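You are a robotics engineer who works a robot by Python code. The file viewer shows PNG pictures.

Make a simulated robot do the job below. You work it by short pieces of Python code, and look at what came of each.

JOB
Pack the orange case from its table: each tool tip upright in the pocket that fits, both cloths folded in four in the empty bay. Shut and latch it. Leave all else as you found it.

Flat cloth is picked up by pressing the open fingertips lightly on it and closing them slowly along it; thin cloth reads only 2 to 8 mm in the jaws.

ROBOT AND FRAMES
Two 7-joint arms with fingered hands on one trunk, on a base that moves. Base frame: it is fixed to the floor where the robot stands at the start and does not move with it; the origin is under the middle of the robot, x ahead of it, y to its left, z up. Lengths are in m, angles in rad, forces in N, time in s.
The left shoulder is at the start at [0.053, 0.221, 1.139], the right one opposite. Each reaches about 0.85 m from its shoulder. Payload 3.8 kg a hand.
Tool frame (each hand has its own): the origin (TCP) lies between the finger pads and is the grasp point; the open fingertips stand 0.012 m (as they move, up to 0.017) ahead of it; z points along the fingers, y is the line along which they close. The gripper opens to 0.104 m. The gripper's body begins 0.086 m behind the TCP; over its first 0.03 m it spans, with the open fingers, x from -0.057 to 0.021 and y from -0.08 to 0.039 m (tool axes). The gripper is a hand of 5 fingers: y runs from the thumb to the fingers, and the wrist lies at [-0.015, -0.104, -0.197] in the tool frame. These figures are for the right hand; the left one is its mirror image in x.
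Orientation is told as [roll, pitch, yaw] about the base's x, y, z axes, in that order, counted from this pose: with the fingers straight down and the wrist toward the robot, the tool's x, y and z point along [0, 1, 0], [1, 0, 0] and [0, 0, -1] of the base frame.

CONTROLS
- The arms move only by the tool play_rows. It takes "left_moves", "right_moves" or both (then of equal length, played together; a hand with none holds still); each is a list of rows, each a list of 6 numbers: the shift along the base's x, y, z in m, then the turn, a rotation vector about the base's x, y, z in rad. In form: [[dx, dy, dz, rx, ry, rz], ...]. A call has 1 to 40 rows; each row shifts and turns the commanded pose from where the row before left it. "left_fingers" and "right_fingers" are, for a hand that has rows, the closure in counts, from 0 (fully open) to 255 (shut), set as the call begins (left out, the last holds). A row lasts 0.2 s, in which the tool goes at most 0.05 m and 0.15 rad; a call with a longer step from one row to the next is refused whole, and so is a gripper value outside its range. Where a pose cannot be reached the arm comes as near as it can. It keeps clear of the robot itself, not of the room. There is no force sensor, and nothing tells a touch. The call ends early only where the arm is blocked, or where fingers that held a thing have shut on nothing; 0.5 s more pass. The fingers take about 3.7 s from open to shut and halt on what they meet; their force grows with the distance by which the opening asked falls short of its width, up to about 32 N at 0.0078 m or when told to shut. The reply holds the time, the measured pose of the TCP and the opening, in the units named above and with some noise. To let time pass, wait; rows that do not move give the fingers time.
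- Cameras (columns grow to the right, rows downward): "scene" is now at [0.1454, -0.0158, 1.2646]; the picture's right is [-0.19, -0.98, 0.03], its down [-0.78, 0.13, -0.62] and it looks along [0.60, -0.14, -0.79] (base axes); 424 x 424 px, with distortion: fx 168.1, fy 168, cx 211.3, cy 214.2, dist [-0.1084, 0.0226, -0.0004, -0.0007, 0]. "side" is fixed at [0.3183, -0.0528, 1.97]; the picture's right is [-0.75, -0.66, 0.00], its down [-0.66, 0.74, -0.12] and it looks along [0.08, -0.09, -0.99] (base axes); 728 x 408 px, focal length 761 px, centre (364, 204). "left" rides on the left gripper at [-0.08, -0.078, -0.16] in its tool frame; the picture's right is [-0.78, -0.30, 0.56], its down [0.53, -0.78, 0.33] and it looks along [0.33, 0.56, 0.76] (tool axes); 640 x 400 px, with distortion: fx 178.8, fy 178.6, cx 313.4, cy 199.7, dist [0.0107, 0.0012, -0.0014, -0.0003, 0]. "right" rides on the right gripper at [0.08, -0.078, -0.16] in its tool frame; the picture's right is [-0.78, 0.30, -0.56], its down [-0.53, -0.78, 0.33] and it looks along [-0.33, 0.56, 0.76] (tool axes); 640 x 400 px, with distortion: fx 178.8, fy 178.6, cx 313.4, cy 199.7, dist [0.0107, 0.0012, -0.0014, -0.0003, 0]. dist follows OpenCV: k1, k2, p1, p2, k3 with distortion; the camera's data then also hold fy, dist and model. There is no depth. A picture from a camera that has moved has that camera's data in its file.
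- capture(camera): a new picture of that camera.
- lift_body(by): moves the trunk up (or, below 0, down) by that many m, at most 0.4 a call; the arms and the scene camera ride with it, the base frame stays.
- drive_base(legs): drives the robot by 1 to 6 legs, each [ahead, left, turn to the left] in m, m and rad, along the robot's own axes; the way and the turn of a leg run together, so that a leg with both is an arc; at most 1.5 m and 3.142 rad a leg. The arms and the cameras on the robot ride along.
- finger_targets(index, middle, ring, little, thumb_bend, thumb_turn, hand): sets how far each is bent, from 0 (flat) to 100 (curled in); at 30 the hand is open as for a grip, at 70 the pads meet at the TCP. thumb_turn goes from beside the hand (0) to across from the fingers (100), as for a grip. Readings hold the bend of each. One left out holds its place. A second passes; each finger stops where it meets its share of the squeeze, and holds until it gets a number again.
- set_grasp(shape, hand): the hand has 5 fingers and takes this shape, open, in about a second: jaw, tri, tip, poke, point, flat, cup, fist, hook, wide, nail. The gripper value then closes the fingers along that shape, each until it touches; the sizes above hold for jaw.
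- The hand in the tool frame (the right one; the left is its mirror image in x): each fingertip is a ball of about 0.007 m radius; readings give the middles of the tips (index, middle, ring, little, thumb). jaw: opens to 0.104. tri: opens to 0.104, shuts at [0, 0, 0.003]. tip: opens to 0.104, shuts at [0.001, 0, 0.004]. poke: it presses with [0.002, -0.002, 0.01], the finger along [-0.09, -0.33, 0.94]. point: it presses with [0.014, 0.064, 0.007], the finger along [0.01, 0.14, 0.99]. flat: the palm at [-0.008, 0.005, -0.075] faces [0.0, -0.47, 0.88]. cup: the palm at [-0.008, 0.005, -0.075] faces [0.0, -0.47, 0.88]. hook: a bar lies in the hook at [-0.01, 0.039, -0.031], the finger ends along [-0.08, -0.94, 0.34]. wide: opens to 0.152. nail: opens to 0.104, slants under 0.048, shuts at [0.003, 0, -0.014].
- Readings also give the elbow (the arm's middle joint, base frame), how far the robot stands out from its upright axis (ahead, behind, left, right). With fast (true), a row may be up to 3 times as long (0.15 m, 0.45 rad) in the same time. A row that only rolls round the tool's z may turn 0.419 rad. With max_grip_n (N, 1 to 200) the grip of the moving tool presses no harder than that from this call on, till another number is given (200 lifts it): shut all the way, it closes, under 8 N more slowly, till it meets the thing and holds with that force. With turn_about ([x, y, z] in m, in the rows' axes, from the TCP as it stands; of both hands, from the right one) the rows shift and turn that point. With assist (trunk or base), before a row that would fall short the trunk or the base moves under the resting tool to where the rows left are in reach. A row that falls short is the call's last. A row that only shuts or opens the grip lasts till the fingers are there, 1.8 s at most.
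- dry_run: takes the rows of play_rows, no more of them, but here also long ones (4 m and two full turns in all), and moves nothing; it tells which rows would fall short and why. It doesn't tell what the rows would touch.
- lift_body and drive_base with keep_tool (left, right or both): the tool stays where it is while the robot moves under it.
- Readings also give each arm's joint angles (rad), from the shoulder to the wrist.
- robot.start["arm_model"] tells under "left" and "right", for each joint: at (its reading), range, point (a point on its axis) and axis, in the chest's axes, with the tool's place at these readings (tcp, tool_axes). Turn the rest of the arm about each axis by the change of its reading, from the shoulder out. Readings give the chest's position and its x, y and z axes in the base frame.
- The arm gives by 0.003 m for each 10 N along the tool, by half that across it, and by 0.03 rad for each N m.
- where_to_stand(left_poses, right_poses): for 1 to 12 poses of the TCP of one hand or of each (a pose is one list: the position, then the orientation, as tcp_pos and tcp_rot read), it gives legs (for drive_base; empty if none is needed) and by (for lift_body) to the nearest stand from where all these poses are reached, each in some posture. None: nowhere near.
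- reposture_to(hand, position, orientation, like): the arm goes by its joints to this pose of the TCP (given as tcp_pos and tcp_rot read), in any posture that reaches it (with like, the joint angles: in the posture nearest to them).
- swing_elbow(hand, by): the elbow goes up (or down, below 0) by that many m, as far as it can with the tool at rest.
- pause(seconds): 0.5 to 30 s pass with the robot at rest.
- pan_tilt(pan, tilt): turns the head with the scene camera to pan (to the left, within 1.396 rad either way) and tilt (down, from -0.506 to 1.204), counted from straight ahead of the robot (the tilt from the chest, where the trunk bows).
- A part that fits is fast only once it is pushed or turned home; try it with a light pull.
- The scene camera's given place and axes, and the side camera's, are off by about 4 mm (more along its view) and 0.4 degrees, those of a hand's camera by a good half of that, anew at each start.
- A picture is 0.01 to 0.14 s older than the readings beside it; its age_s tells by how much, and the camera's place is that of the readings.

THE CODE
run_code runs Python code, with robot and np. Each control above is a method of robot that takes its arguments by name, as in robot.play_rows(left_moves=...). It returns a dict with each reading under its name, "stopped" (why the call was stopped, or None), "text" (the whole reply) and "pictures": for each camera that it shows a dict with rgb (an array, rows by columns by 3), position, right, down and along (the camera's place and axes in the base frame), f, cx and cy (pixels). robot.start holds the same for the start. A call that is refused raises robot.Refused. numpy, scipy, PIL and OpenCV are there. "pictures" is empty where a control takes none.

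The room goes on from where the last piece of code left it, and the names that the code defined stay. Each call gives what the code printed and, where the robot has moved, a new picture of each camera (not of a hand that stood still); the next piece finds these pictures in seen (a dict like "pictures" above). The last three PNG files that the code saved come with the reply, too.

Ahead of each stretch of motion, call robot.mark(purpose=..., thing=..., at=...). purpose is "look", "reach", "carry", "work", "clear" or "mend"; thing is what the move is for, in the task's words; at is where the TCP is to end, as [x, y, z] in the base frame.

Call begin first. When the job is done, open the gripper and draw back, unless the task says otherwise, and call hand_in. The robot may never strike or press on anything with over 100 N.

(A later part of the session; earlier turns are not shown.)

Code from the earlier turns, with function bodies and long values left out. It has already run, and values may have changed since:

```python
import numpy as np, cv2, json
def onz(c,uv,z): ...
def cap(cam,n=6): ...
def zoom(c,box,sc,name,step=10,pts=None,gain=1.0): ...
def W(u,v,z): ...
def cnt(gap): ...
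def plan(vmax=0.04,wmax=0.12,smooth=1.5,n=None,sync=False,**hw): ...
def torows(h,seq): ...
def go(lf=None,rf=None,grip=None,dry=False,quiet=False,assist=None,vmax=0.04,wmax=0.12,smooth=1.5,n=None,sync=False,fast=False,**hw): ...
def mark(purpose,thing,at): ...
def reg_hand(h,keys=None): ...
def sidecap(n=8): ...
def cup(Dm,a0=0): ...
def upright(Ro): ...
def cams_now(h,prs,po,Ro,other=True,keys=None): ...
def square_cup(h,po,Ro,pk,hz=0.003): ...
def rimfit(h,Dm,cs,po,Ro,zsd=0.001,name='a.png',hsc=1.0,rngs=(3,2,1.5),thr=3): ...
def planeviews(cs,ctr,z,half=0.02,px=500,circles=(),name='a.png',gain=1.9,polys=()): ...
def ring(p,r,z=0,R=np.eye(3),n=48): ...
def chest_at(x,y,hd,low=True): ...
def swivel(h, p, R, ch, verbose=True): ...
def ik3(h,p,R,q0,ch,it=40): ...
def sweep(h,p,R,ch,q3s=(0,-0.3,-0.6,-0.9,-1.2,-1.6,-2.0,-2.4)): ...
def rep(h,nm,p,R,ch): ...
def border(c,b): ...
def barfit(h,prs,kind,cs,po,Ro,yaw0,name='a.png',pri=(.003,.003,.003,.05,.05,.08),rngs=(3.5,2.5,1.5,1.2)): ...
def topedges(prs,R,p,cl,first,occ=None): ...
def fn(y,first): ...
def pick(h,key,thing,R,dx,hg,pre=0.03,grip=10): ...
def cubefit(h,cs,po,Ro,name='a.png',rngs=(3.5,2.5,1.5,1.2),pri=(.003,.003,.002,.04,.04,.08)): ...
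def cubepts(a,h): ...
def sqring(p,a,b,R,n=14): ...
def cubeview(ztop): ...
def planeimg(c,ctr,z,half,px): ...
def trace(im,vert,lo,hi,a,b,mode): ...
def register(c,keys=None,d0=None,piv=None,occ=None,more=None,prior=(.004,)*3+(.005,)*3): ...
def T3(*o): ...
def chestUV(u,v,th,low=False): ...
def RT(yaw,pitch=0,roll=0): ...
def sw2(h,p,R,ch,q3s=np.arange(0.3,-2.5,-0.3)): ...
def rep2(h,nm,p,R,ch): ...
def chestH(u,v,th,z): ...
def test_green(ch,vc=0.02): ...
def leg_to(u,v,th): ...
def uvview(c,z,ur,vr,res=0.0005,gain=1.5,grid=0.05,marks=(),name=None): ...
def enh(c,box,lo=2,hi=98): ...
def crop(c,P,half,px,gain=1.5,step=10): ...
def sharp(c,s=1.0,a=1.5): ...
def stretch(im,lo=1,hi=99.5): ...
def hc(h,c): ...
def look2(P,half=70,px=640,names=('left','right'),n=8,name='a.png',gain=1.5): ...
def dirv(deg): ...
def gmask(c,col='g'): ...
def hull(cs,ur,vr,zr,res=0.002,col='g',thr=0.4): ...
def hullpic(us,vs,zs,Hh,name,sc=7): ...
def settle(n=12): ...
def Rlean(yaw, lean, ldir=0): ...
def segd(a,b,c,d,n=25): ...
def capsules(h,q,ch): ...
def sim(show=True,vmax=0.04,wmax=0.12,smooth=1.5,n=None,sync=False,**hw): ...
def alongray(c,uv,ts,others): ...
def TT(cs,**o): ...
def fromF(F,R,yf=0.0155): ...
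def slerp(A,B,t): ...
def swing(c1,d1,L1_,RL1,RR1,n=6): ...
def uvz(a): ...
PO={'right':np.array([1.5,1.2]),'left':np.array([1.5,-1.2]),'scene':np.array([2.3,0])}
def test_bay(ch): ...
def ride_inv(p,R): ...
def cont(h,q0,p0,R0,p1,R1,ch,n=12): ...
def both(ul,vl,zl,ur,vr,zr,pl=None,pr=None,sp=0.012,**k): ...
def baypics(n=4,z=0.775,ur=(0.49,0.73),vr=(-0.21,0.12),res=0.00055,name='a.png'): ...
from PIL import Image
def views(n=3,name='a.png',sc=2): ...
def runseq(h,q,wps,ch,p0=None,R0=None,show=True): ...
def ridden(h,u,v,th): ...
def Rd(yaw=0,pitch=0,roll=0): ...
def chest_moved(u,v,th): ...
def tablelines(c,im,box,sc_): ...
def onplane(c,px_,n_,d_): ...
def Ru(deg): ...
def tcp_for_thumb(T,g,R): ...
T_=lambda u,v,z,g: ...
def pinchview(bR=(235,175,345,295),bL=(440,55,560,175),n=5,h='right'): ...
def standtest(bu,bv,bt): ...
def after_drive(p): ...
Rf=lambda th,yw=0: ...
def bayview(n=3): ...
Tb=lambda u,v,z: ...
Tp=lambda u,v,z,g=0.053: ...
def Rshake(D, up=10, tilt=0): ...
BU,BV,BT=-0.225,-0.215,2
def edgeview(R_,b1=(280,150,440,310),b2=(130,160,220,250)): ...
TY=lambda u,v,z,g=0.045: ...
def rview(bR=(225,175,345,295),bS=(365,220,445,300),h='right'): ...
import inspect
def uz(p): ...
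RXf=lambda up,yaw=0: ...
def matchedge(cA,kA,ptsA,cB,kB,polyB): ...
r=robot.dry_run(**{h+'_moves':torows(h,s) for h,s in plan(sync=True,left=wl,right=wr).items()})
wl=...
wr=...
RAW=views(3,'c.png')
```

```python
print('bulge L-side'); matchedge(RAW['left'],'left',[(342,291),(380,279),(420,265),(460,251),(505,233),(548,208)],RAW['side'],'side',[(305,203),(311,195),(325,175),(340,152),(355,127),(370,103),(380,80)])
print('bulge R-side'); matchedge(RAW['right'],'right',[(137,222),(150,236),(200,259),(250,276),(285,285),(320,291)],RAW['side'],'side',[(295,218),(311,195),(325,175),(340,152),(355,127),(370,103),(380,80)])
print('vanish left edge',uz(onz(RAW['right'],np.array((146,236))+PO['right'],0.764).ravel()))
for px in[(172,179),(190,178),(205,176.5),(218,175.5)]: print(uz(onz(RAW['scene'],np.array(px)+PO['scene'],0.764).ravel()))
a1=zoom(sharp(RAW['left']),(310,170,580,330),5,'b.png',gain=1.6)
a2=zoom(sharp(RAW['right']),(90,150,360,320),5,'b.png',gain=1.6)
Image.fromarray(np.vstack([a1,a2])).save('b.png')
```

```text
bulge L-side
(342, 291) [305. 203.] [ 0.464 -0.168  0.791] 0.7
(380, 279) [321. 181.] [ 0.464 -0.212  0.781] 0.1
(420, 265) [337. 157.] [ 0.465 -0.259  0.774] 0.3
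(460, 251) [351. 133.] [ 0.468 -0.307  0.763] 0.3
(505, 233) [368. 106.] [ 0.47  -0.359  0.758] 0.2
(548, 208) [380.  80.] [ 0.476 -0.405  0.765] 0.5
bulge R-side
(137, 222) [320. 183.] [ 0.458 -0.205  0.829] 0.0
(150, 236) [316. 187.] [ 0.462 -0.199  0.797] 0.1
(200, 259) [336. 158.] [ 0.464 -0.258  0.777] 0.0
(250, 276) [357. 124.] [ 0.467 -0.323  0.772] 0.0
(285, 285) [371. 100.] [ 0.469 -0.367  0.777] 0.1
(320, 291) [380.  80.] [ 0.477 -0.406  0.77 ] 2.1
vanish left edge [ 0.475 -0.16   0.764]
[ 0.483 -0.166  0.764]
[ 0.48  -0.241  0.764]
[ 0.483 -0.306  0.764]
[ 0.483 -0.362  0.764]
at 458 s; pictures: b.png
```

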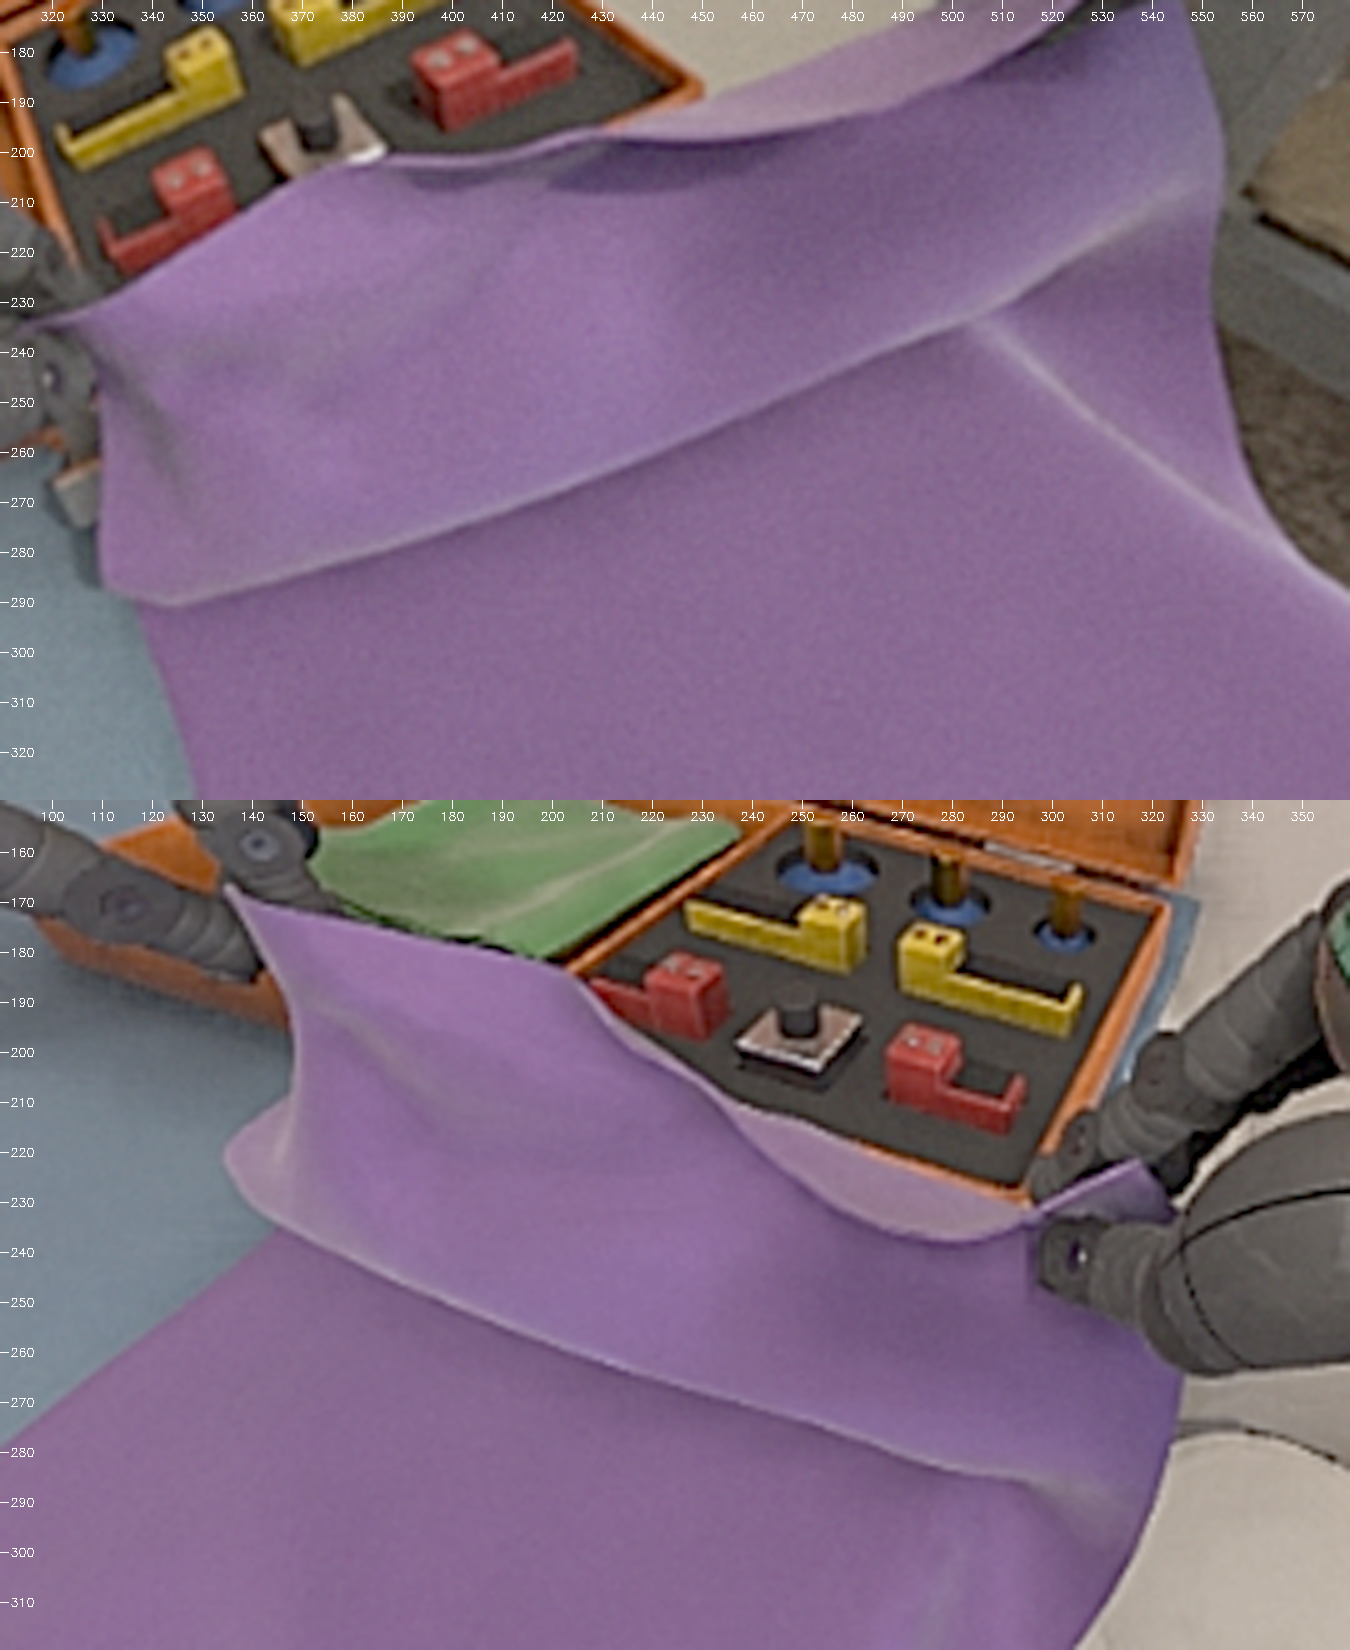

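```python
wl=[(W(0.462,-0.171,0.853),RT(0,25,-14),0.016),(W(0.415,-0.171,0.835),RT(0,36,-14),0.016),(W(0.372,-0.171,0.803),RT(0,44,-14),0.012)]
wr=[(W(0.466,-0.381,0.839),RT(0,25,35),0.016),(W(0.426,-0.383,0.822),RT(0,36,38),0.016),(W(0.388,-0.384,0.795),RT(0,46,40),0.012)]
mark('work','purple cloth',W(0.361,-0.171,0.795))
go(left=wl,right=wr,sync=True,grip=7)
RAW=views(3,'c.png')
zoom(sharp(RAW['side']),(280,80,480,280),5,'a.png',gain=1.5)
zoom(sharp(RAW['scene']),(150,150,250,230),10,'b.png',gain=1.7,step=10);
```

```text
left tcp [ 0.3919 -0.1119  0.804 ] uv [ 0.3696 -0.1718] rpy [-13.9 -44.3   8.9] err mm [-2.3 -1.2  1. ] gap 0.0 elb [-0.1088  0.0761  0.846 ] v=0.092 q [0.386, 0.353, -0.7, 1.789, -0.667, -0.567, 1.246]
right tcp [ 0.442  -0.3192  0.7969] uv [ 0.3866 -0.3844] rpy [ 39.8 -46.2   9.1] err mm [-1.3 -0.6  1.9] gap 0.0 elb [ 0.0429 -0.6582  0.948 ] v=-0.657 q [0.541, 0.951, -0.86, 1.581, 0.953, 0.354, 0.457]
t 461.0 chest [-0.1667, -0.2458, 1.123] base [-0.1833, -0.2517, 0.205] stopped: None
at 464 s; pictures: scene, right, left, side, c.png, a.png, b.png
```

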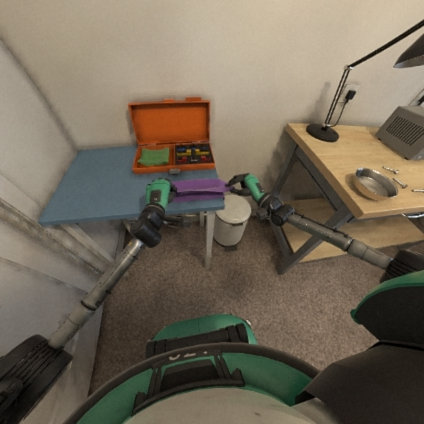

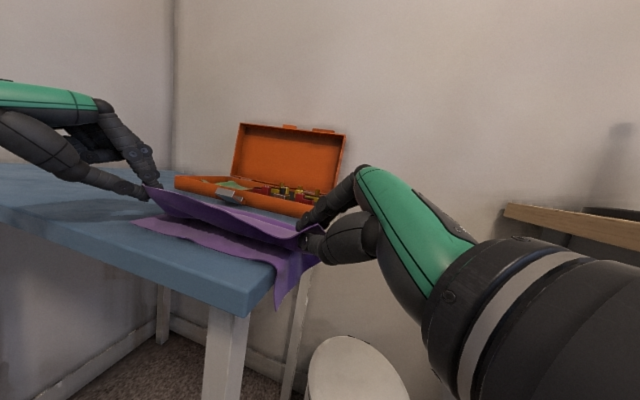

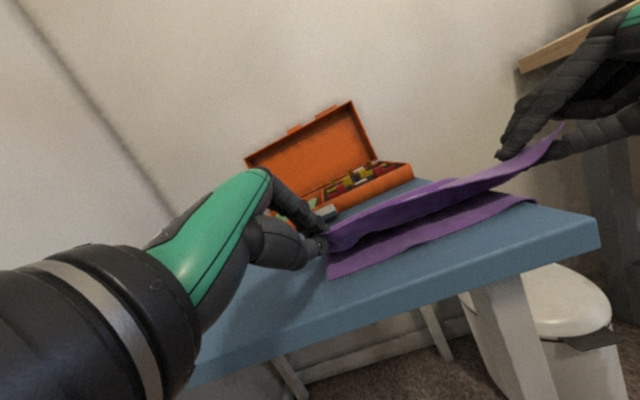

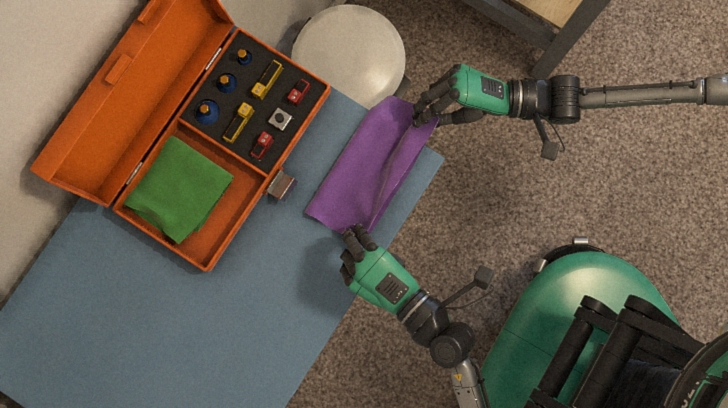

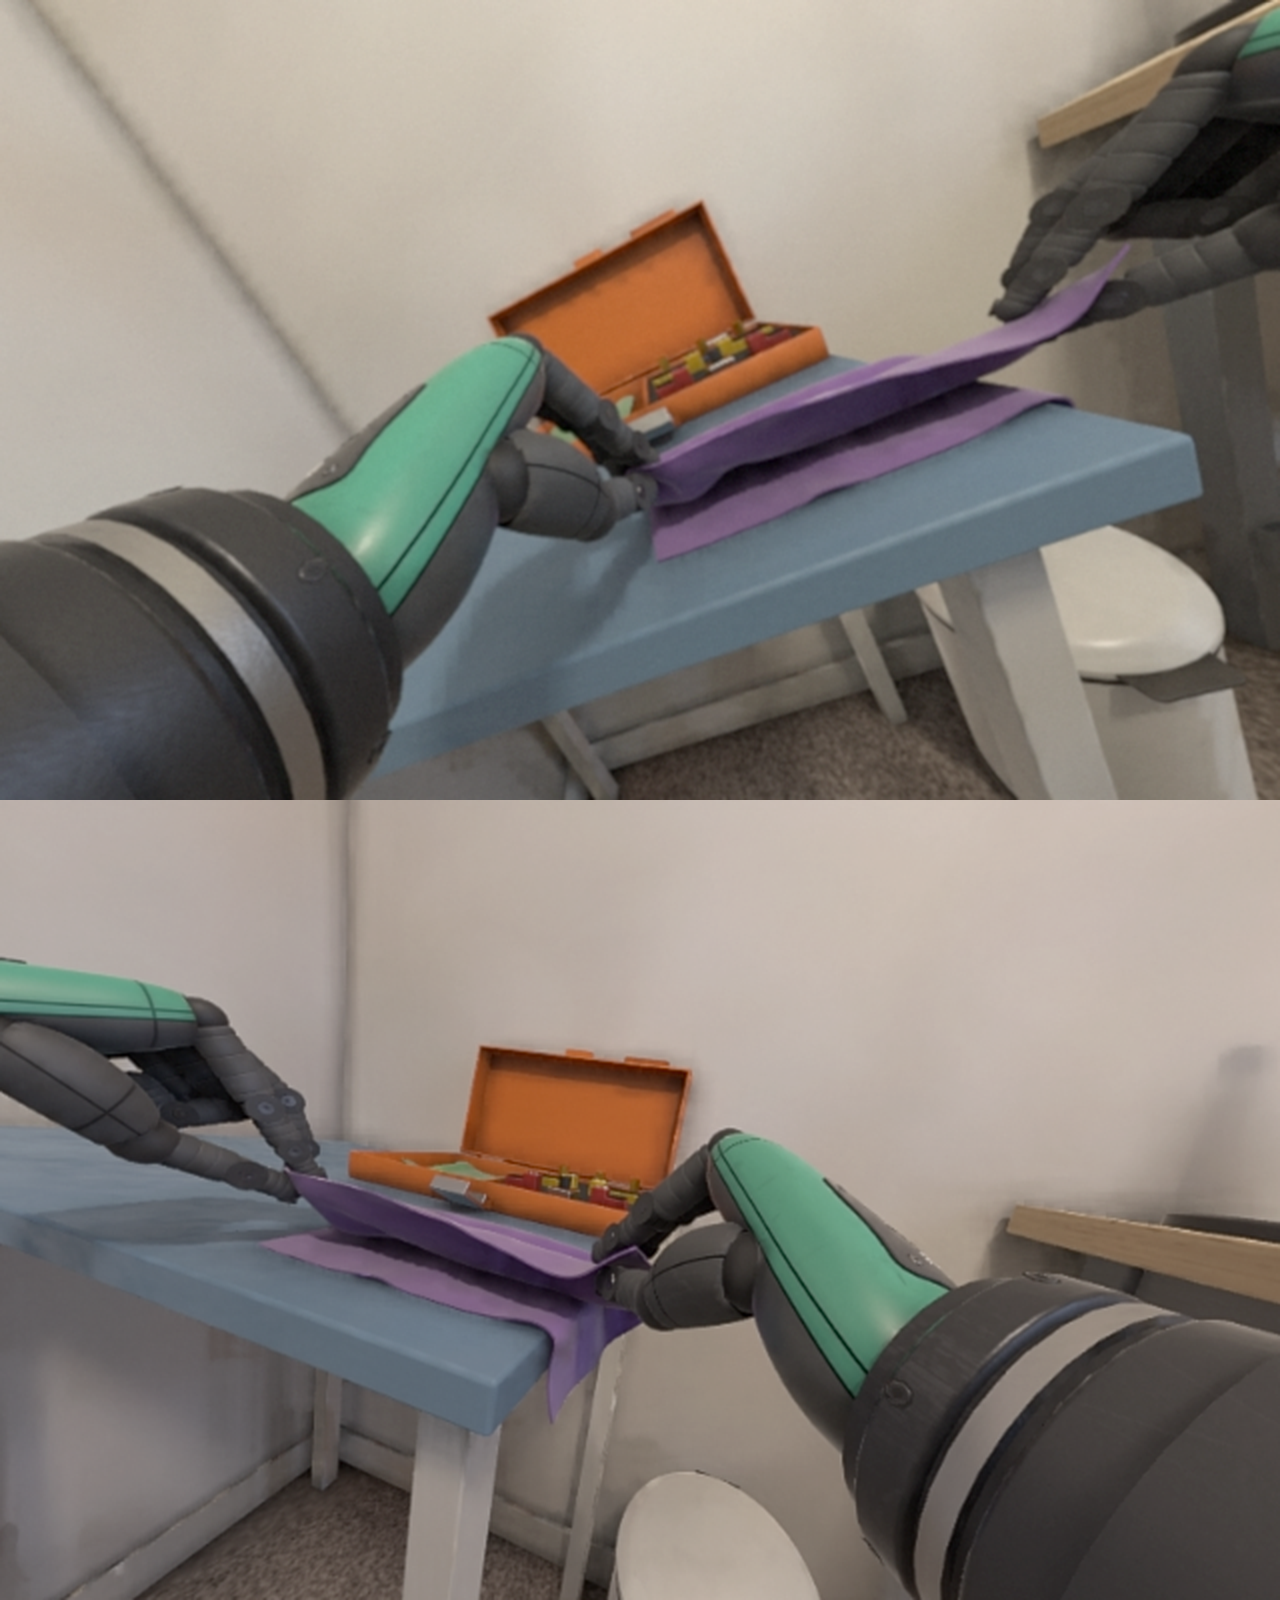

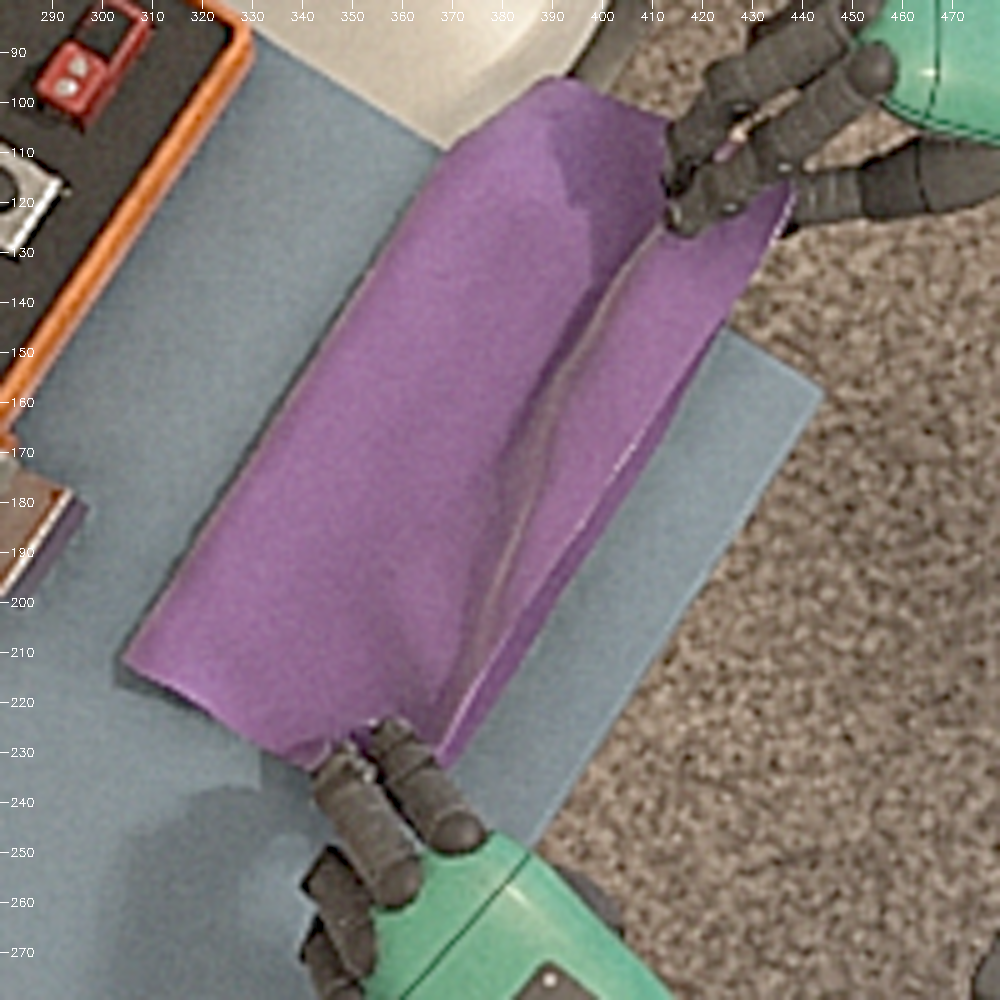

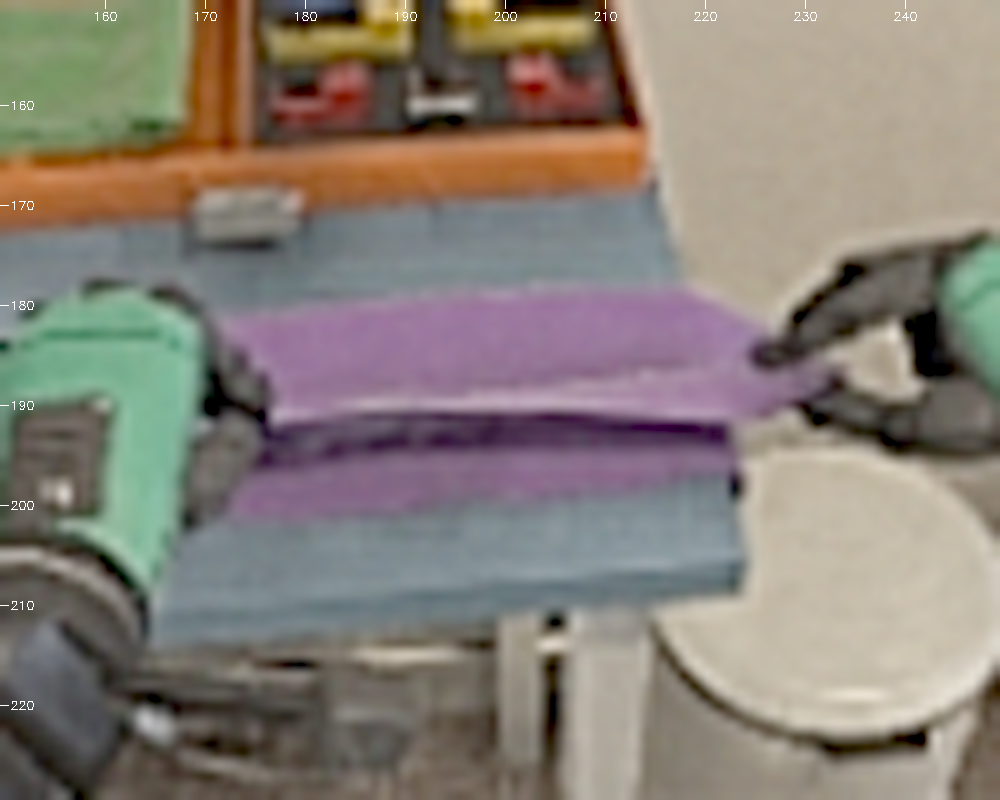

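```python
print('fold'); matchedge(RAW['scene'],'scene',[(173,181),(180,180.5),(195,178.8),(205,178),(217,178)],RAW['side'],'side',[(303,213),(320,186),(338,156),(352,135),(366,112),(375,104)])
print('edge'); matchedge(RAW['scene'],'scene',[(180,191.5),(195,190.8),(205,191),(215,191.5),(224,191.5)],RAW['side'],'side',[(366,230),(375,212),(388,193),(406,168),(425,143),(434,128)])
print(uz(TT(RAW,right=(144,184),left=(314,235))))
a1=zoom(sharp(RAW['left']),(300,110,580,290),4.5,'b.png',gain=1.6)
a2=zoom(sharp(RAW['right']),(100,160,380,320),4.5,'b.png',gain=1.6)
Image.fromarray(np.vstack([a1,a2])).save('b.png')
```

```text
fold
(173, 181) [308. 205.] [ 0.461 -0.171  0.771] 0.0
(180, 180.5) [318. 190.] [ 0.462 -0.199  0.77 ] 0.1
(195, 178.8) [338. 156.] [ 0.464 -0.262  0.771] 0.2
(205, 178) [352. 135.] [ 0.464 -0.303  0.772] 0.1
(217, 178) [369. 109.] [ 0.464 -0.354  0.767] 0.0
edge
(180, 191.5) [370. 221.] [ 0.362 -0.199  0.807] 0.1
(195, 190.8) [389. 192.] [ 0.363 -0.253  0.803] 0.1
(205, 191) [402. 173.] [ 0.362 -0.289  0.8  ] 0.1
(215, 191.5) [416. 155.] [ 0.359 -0.326  0.795] 0.0
(224, 191.5) [428. 138.] [ 0.358 -0.36   0.793] 0.1
[ 0.3691 -0.1709] 0.807 [2.6, 3.1]
[ 0.369 -0.171  0.807]
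at 464 s; pictures: b.png
```

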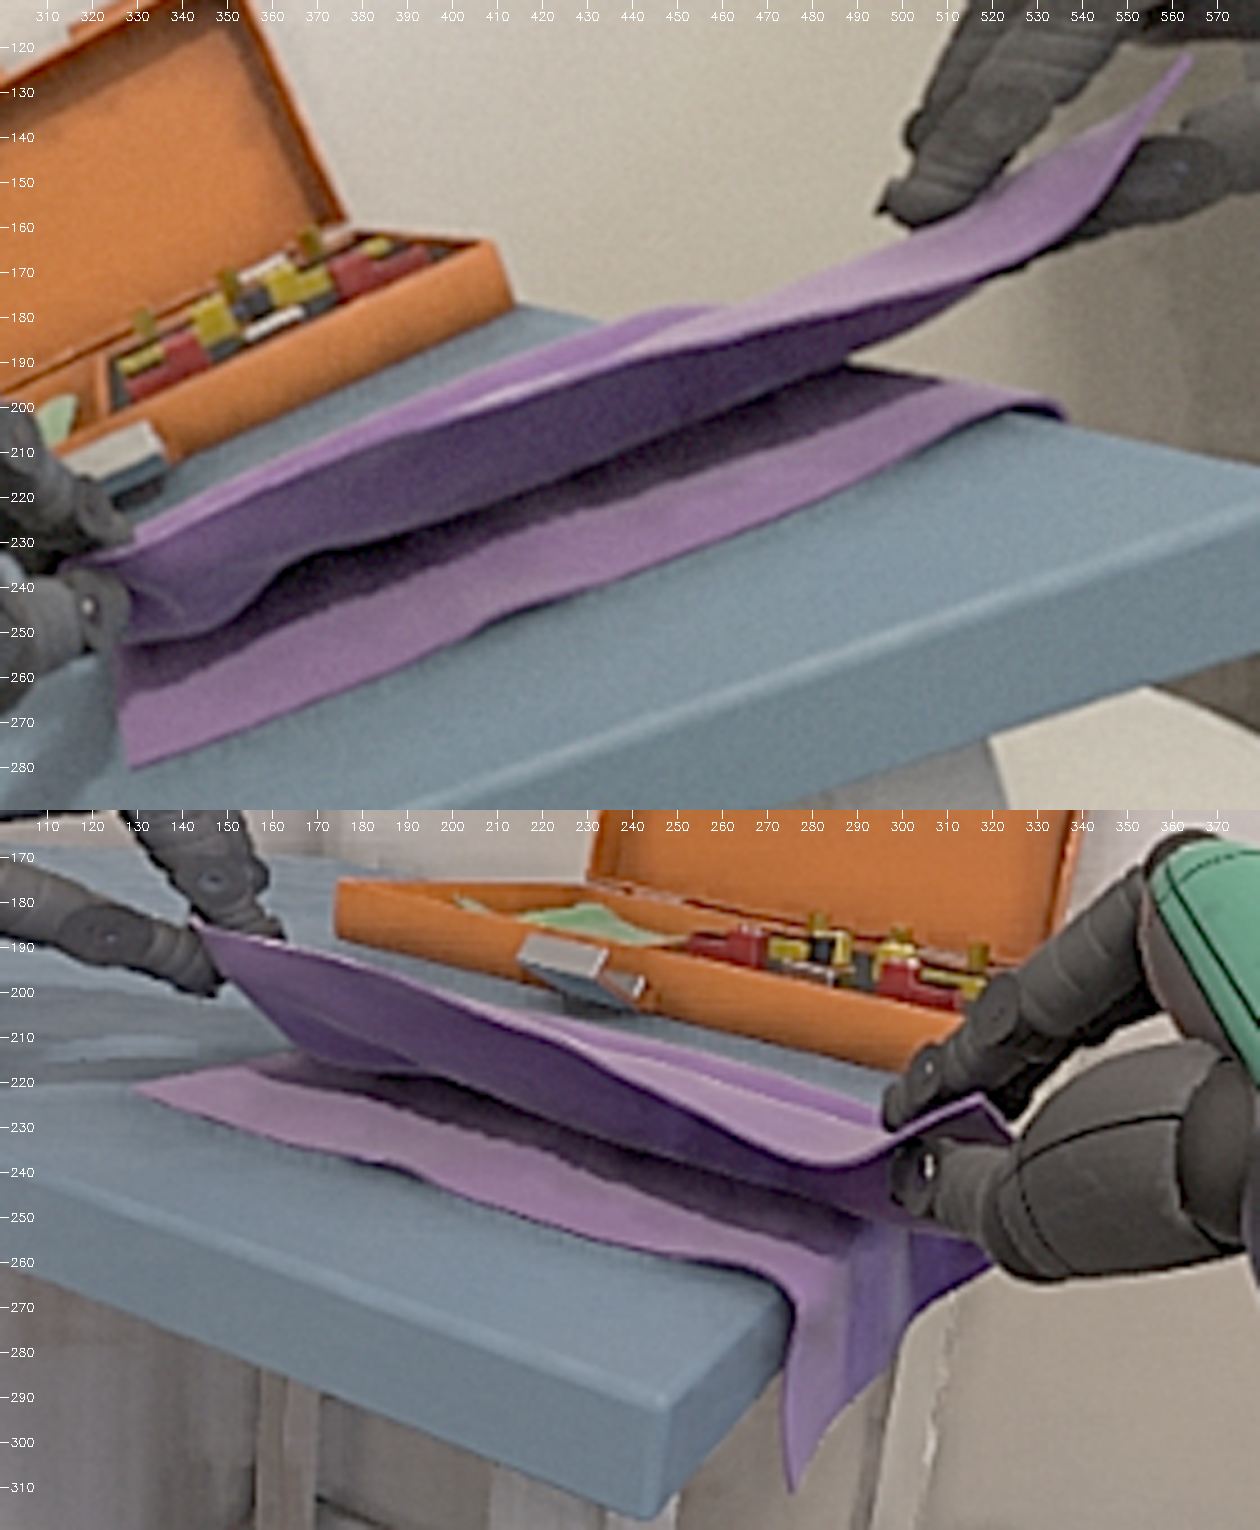

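```python
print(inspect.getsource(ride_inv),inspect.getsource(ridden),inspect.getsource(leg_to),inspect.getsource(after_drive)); print(BU,BV,BT)
wl=[(W(0.361,-0.170,0.793),RT(0,44,-14),0.008)]
wr=[(W(0.379,-0.386,0.783),RT(2,50,40),0.008)]
go(left=wl,right=wr,sync=True,grip=7,quiet=True)
mark('clear','purple cloth',W(0.33,-0.43,0.77))
wl=[(W(0.359,-0.170,0.797),None,0.0012),(W(0.335,-0.160,0.803),None,0.010)]
wr=[(W(0.378,-0.387,0.785),None,0.0008),(W(0.352,-0.425,0.775),RT(8,54,36),0.012)]
go(left=wl,right=wr,sync=True,lf=cnt(0.024),rf=cnt(0.03),grip=7)
RAW=views(3,'c.png')
zoom(sharp(RAW['side']),(280,80,480,280),5,'a.png',gain=1.5)
zoom(sharp(RAW['scene']),(150,150,250,230),10,'b.png',gain=1.7,step=10);
```

```text
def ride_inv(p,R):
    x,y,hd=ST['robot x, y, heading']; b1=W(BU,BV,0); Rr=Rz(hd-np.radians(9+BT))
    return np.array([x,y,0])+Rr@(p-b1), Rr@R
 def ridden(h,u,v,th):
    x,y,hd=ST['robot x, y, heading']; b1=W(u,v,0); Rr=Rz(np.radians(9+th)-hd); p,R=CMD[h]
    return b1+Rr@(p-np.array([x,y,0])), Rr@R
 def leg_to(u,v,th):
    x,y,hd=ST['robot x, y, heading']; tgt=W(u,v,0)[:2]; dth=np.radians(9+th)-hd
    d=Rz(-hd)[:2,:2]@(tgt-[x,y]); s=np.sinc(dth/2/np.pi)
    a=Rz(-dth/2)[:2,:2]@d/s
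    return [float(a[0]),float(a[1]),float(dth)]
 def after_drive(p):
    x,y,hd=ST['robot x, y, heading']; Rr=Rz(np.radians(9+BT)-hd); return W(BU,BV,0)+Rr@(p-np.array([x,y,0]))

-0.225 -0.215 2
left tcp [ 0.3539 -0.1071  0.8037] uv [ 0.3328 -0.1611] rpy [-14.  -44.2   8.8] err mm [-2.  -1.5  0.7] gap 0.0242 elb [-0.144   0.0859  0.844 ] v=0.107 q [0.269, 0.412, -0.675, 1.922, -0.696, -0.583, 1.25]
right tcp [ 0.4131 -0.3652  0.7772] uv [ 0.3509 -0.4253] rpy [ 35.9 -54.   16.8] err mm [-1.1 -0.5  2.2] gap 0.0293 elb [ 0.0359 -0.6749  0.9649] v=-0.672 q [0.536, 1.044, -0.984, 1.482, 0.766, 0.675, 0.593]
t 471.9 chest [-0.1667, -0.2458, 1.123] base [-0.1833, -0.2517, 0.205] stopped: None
at 472 s; pictures: scene, right, left, side, c.png, a.png, b.png
```

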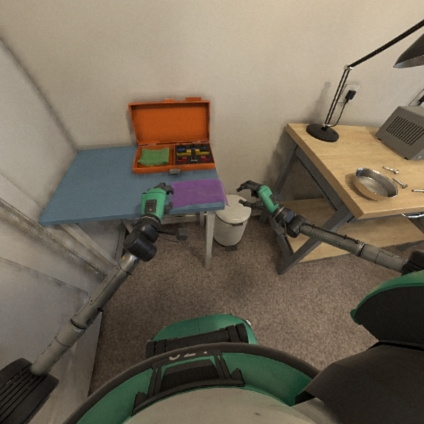

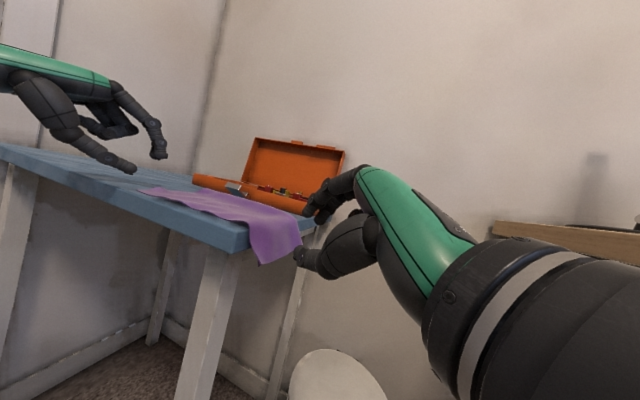

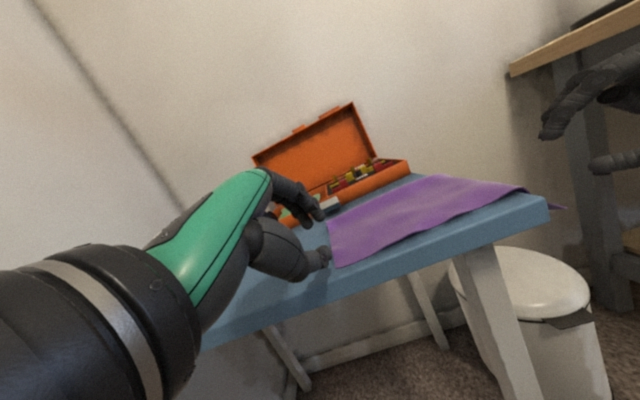

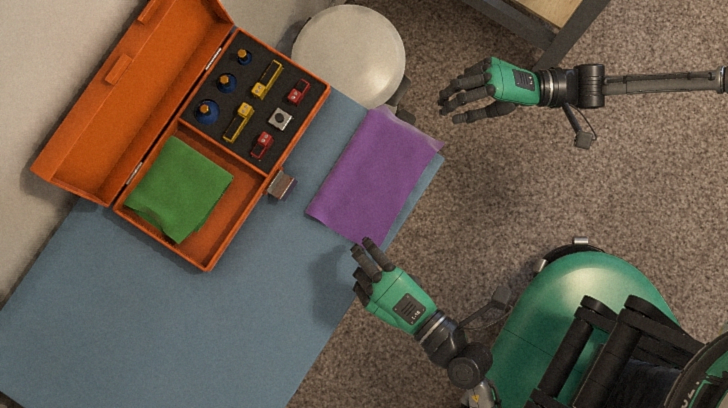

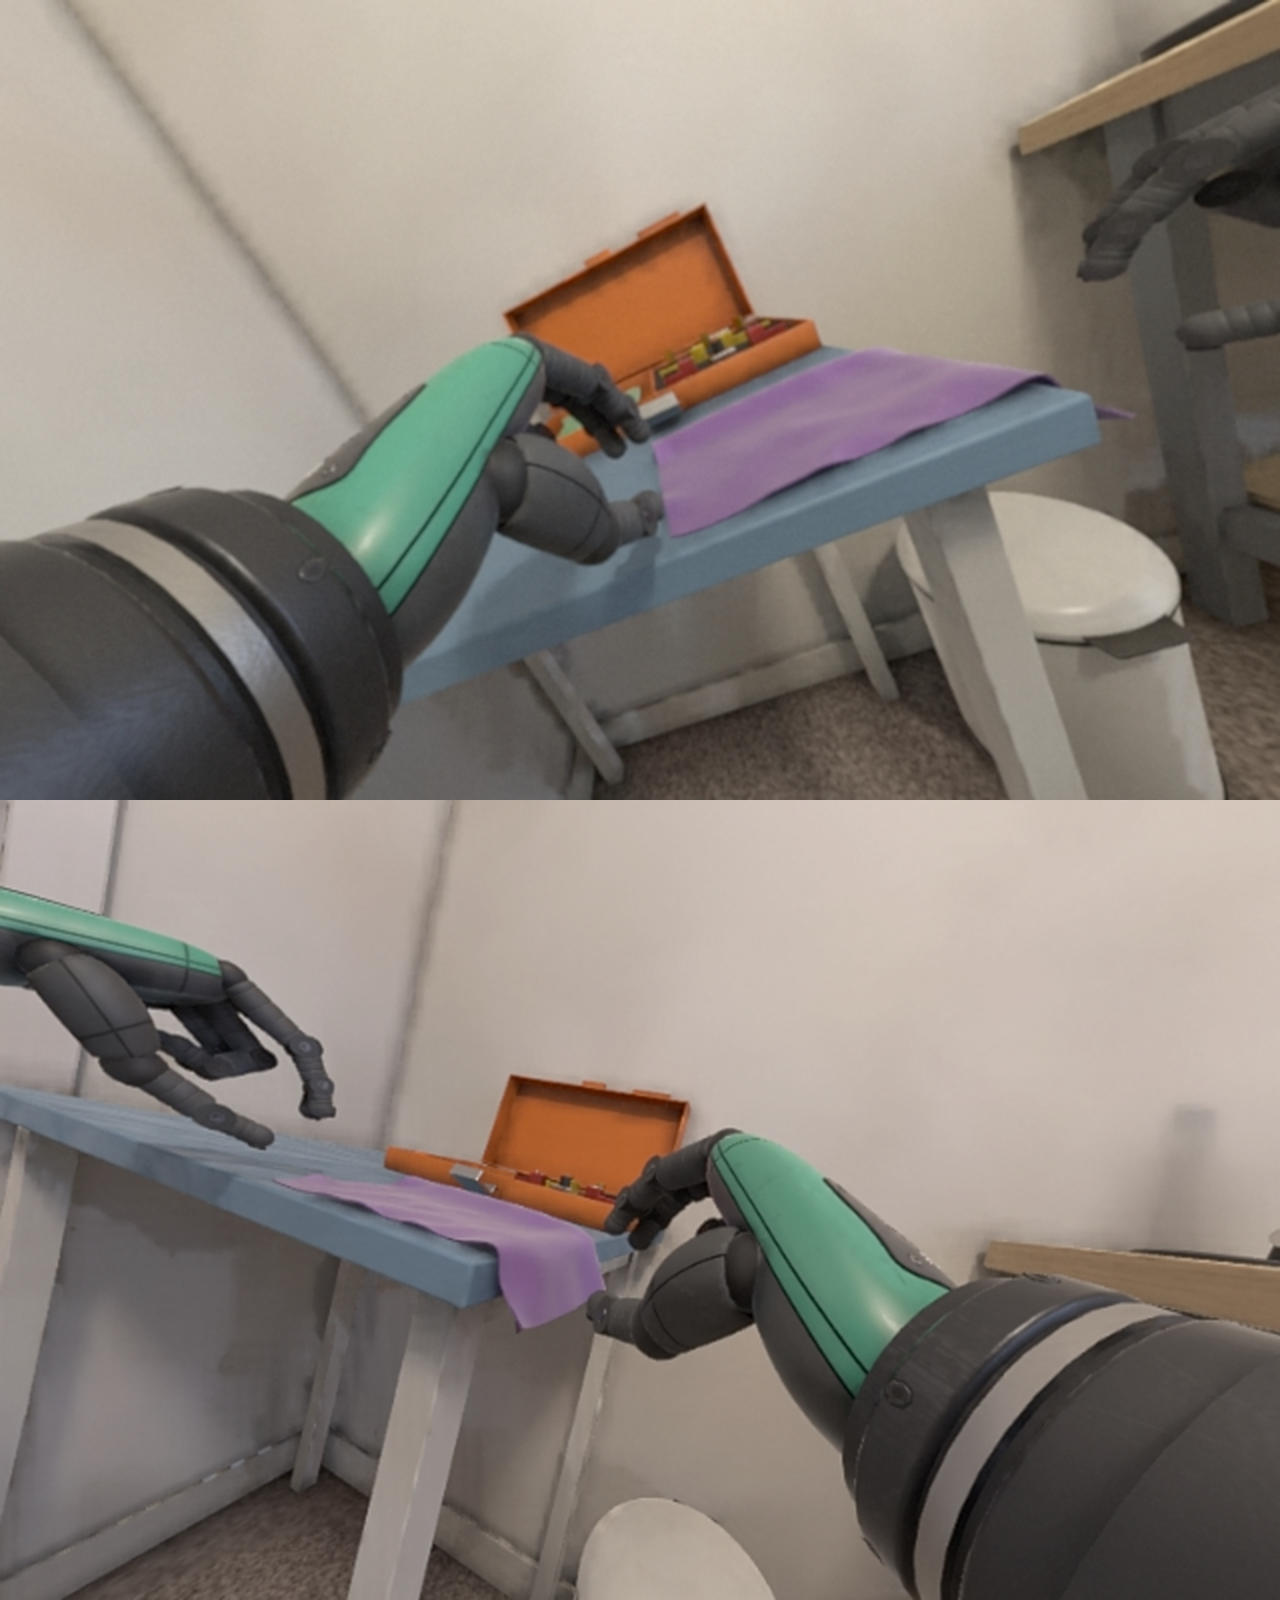

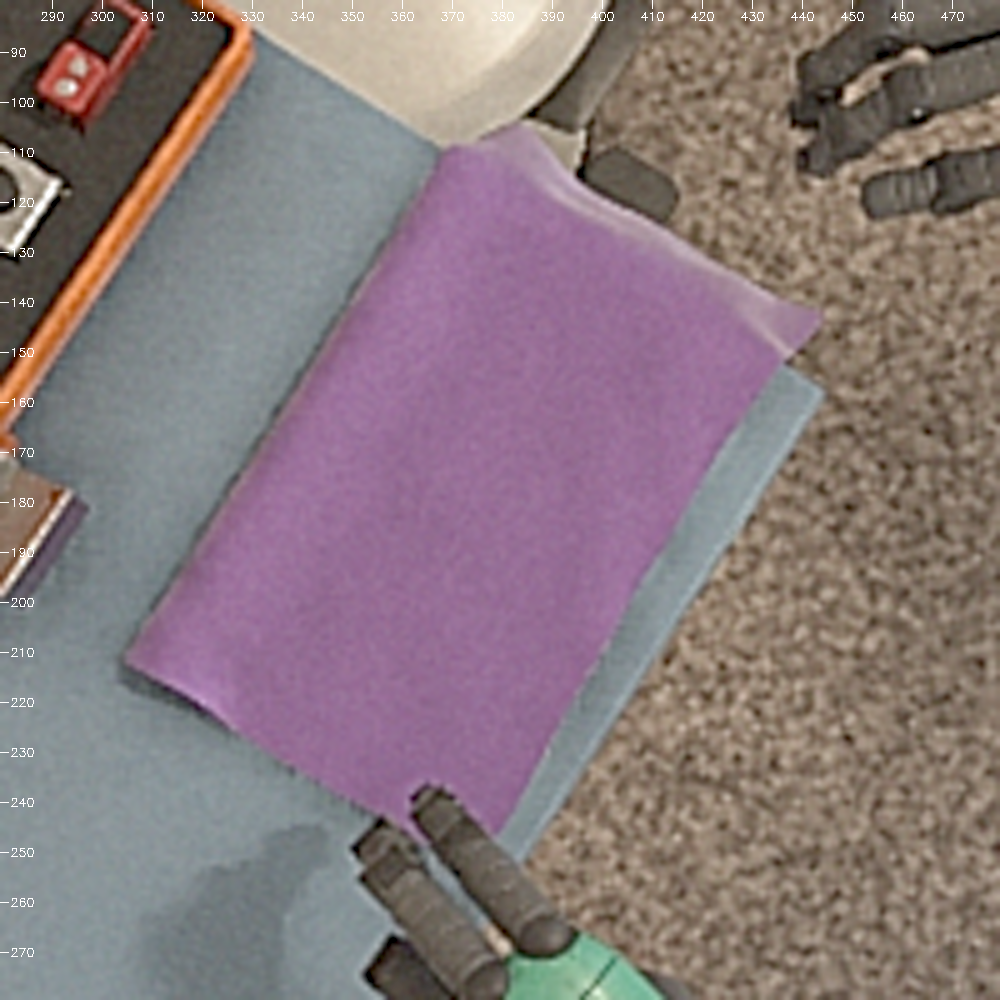

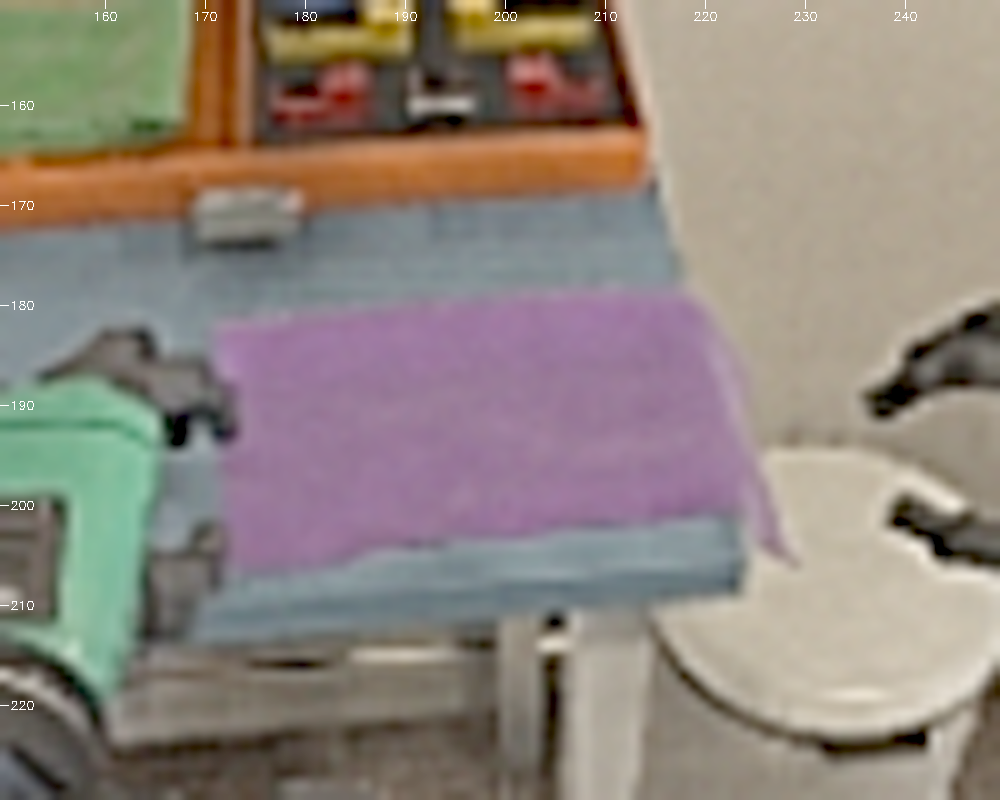

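```python
RAW={k:cap(k,5) for k in('left','right','scene')}; RAW['side']=sidecap(5)
a1=zoom(sharp(RAW['right']),(225,195,325,285),9,'b.png',gain=1.8)
a2=zoom(sharp(RAW['scene']),(205,170,250,215),18,'b.png',gain=1.8,step=5)
Image.fromarray(np.hstack([a1,a2])).save('b.png')
_=TT(RAW,right=(262,264),side=(444,142),scene=(229.3,206),left=(567,208))
matchedge(RAW['right'],'right',[(270,262),(280,256),(290,251),(296,247)],RAW['side'],'side',[(444,142),(430,136),(415,125),(398,116),(385,104)])
for px in[(380,247),(400,210),(435,153),(305,212),(368,110)]: print(px,uz(onz(RAW['side'],px,0.767).ravel()))
```

```text
[ 0.3347 -0.385 ] 0.728 [3.6, 0.9, 0.9, 10.9]
(270, 262) [427. 134.] [ 0.367 -0.381  0.723] 0.1
(280, 256) [416. 125.] [ 0.39  -0.382  0.724] 0.1
(290, 251) [397. 115.] [ 0.425 -0.381  0.722] 0.1
(296, 247) [389. 108.] [ 0.442 -0.383  0.726] 0.0
(380, 247) [ 0.329 -0.176  0.767]
(400, 210) [ 0.334 -0.243  0.767]
(435, 153) [ 0.337 -0.351  0.767]
(305, 212) [ 0.46  -0.158  0.767]
(368, 110) [ 0.465 -0.352  0.767]
at 472 s; pictures: b.png
```

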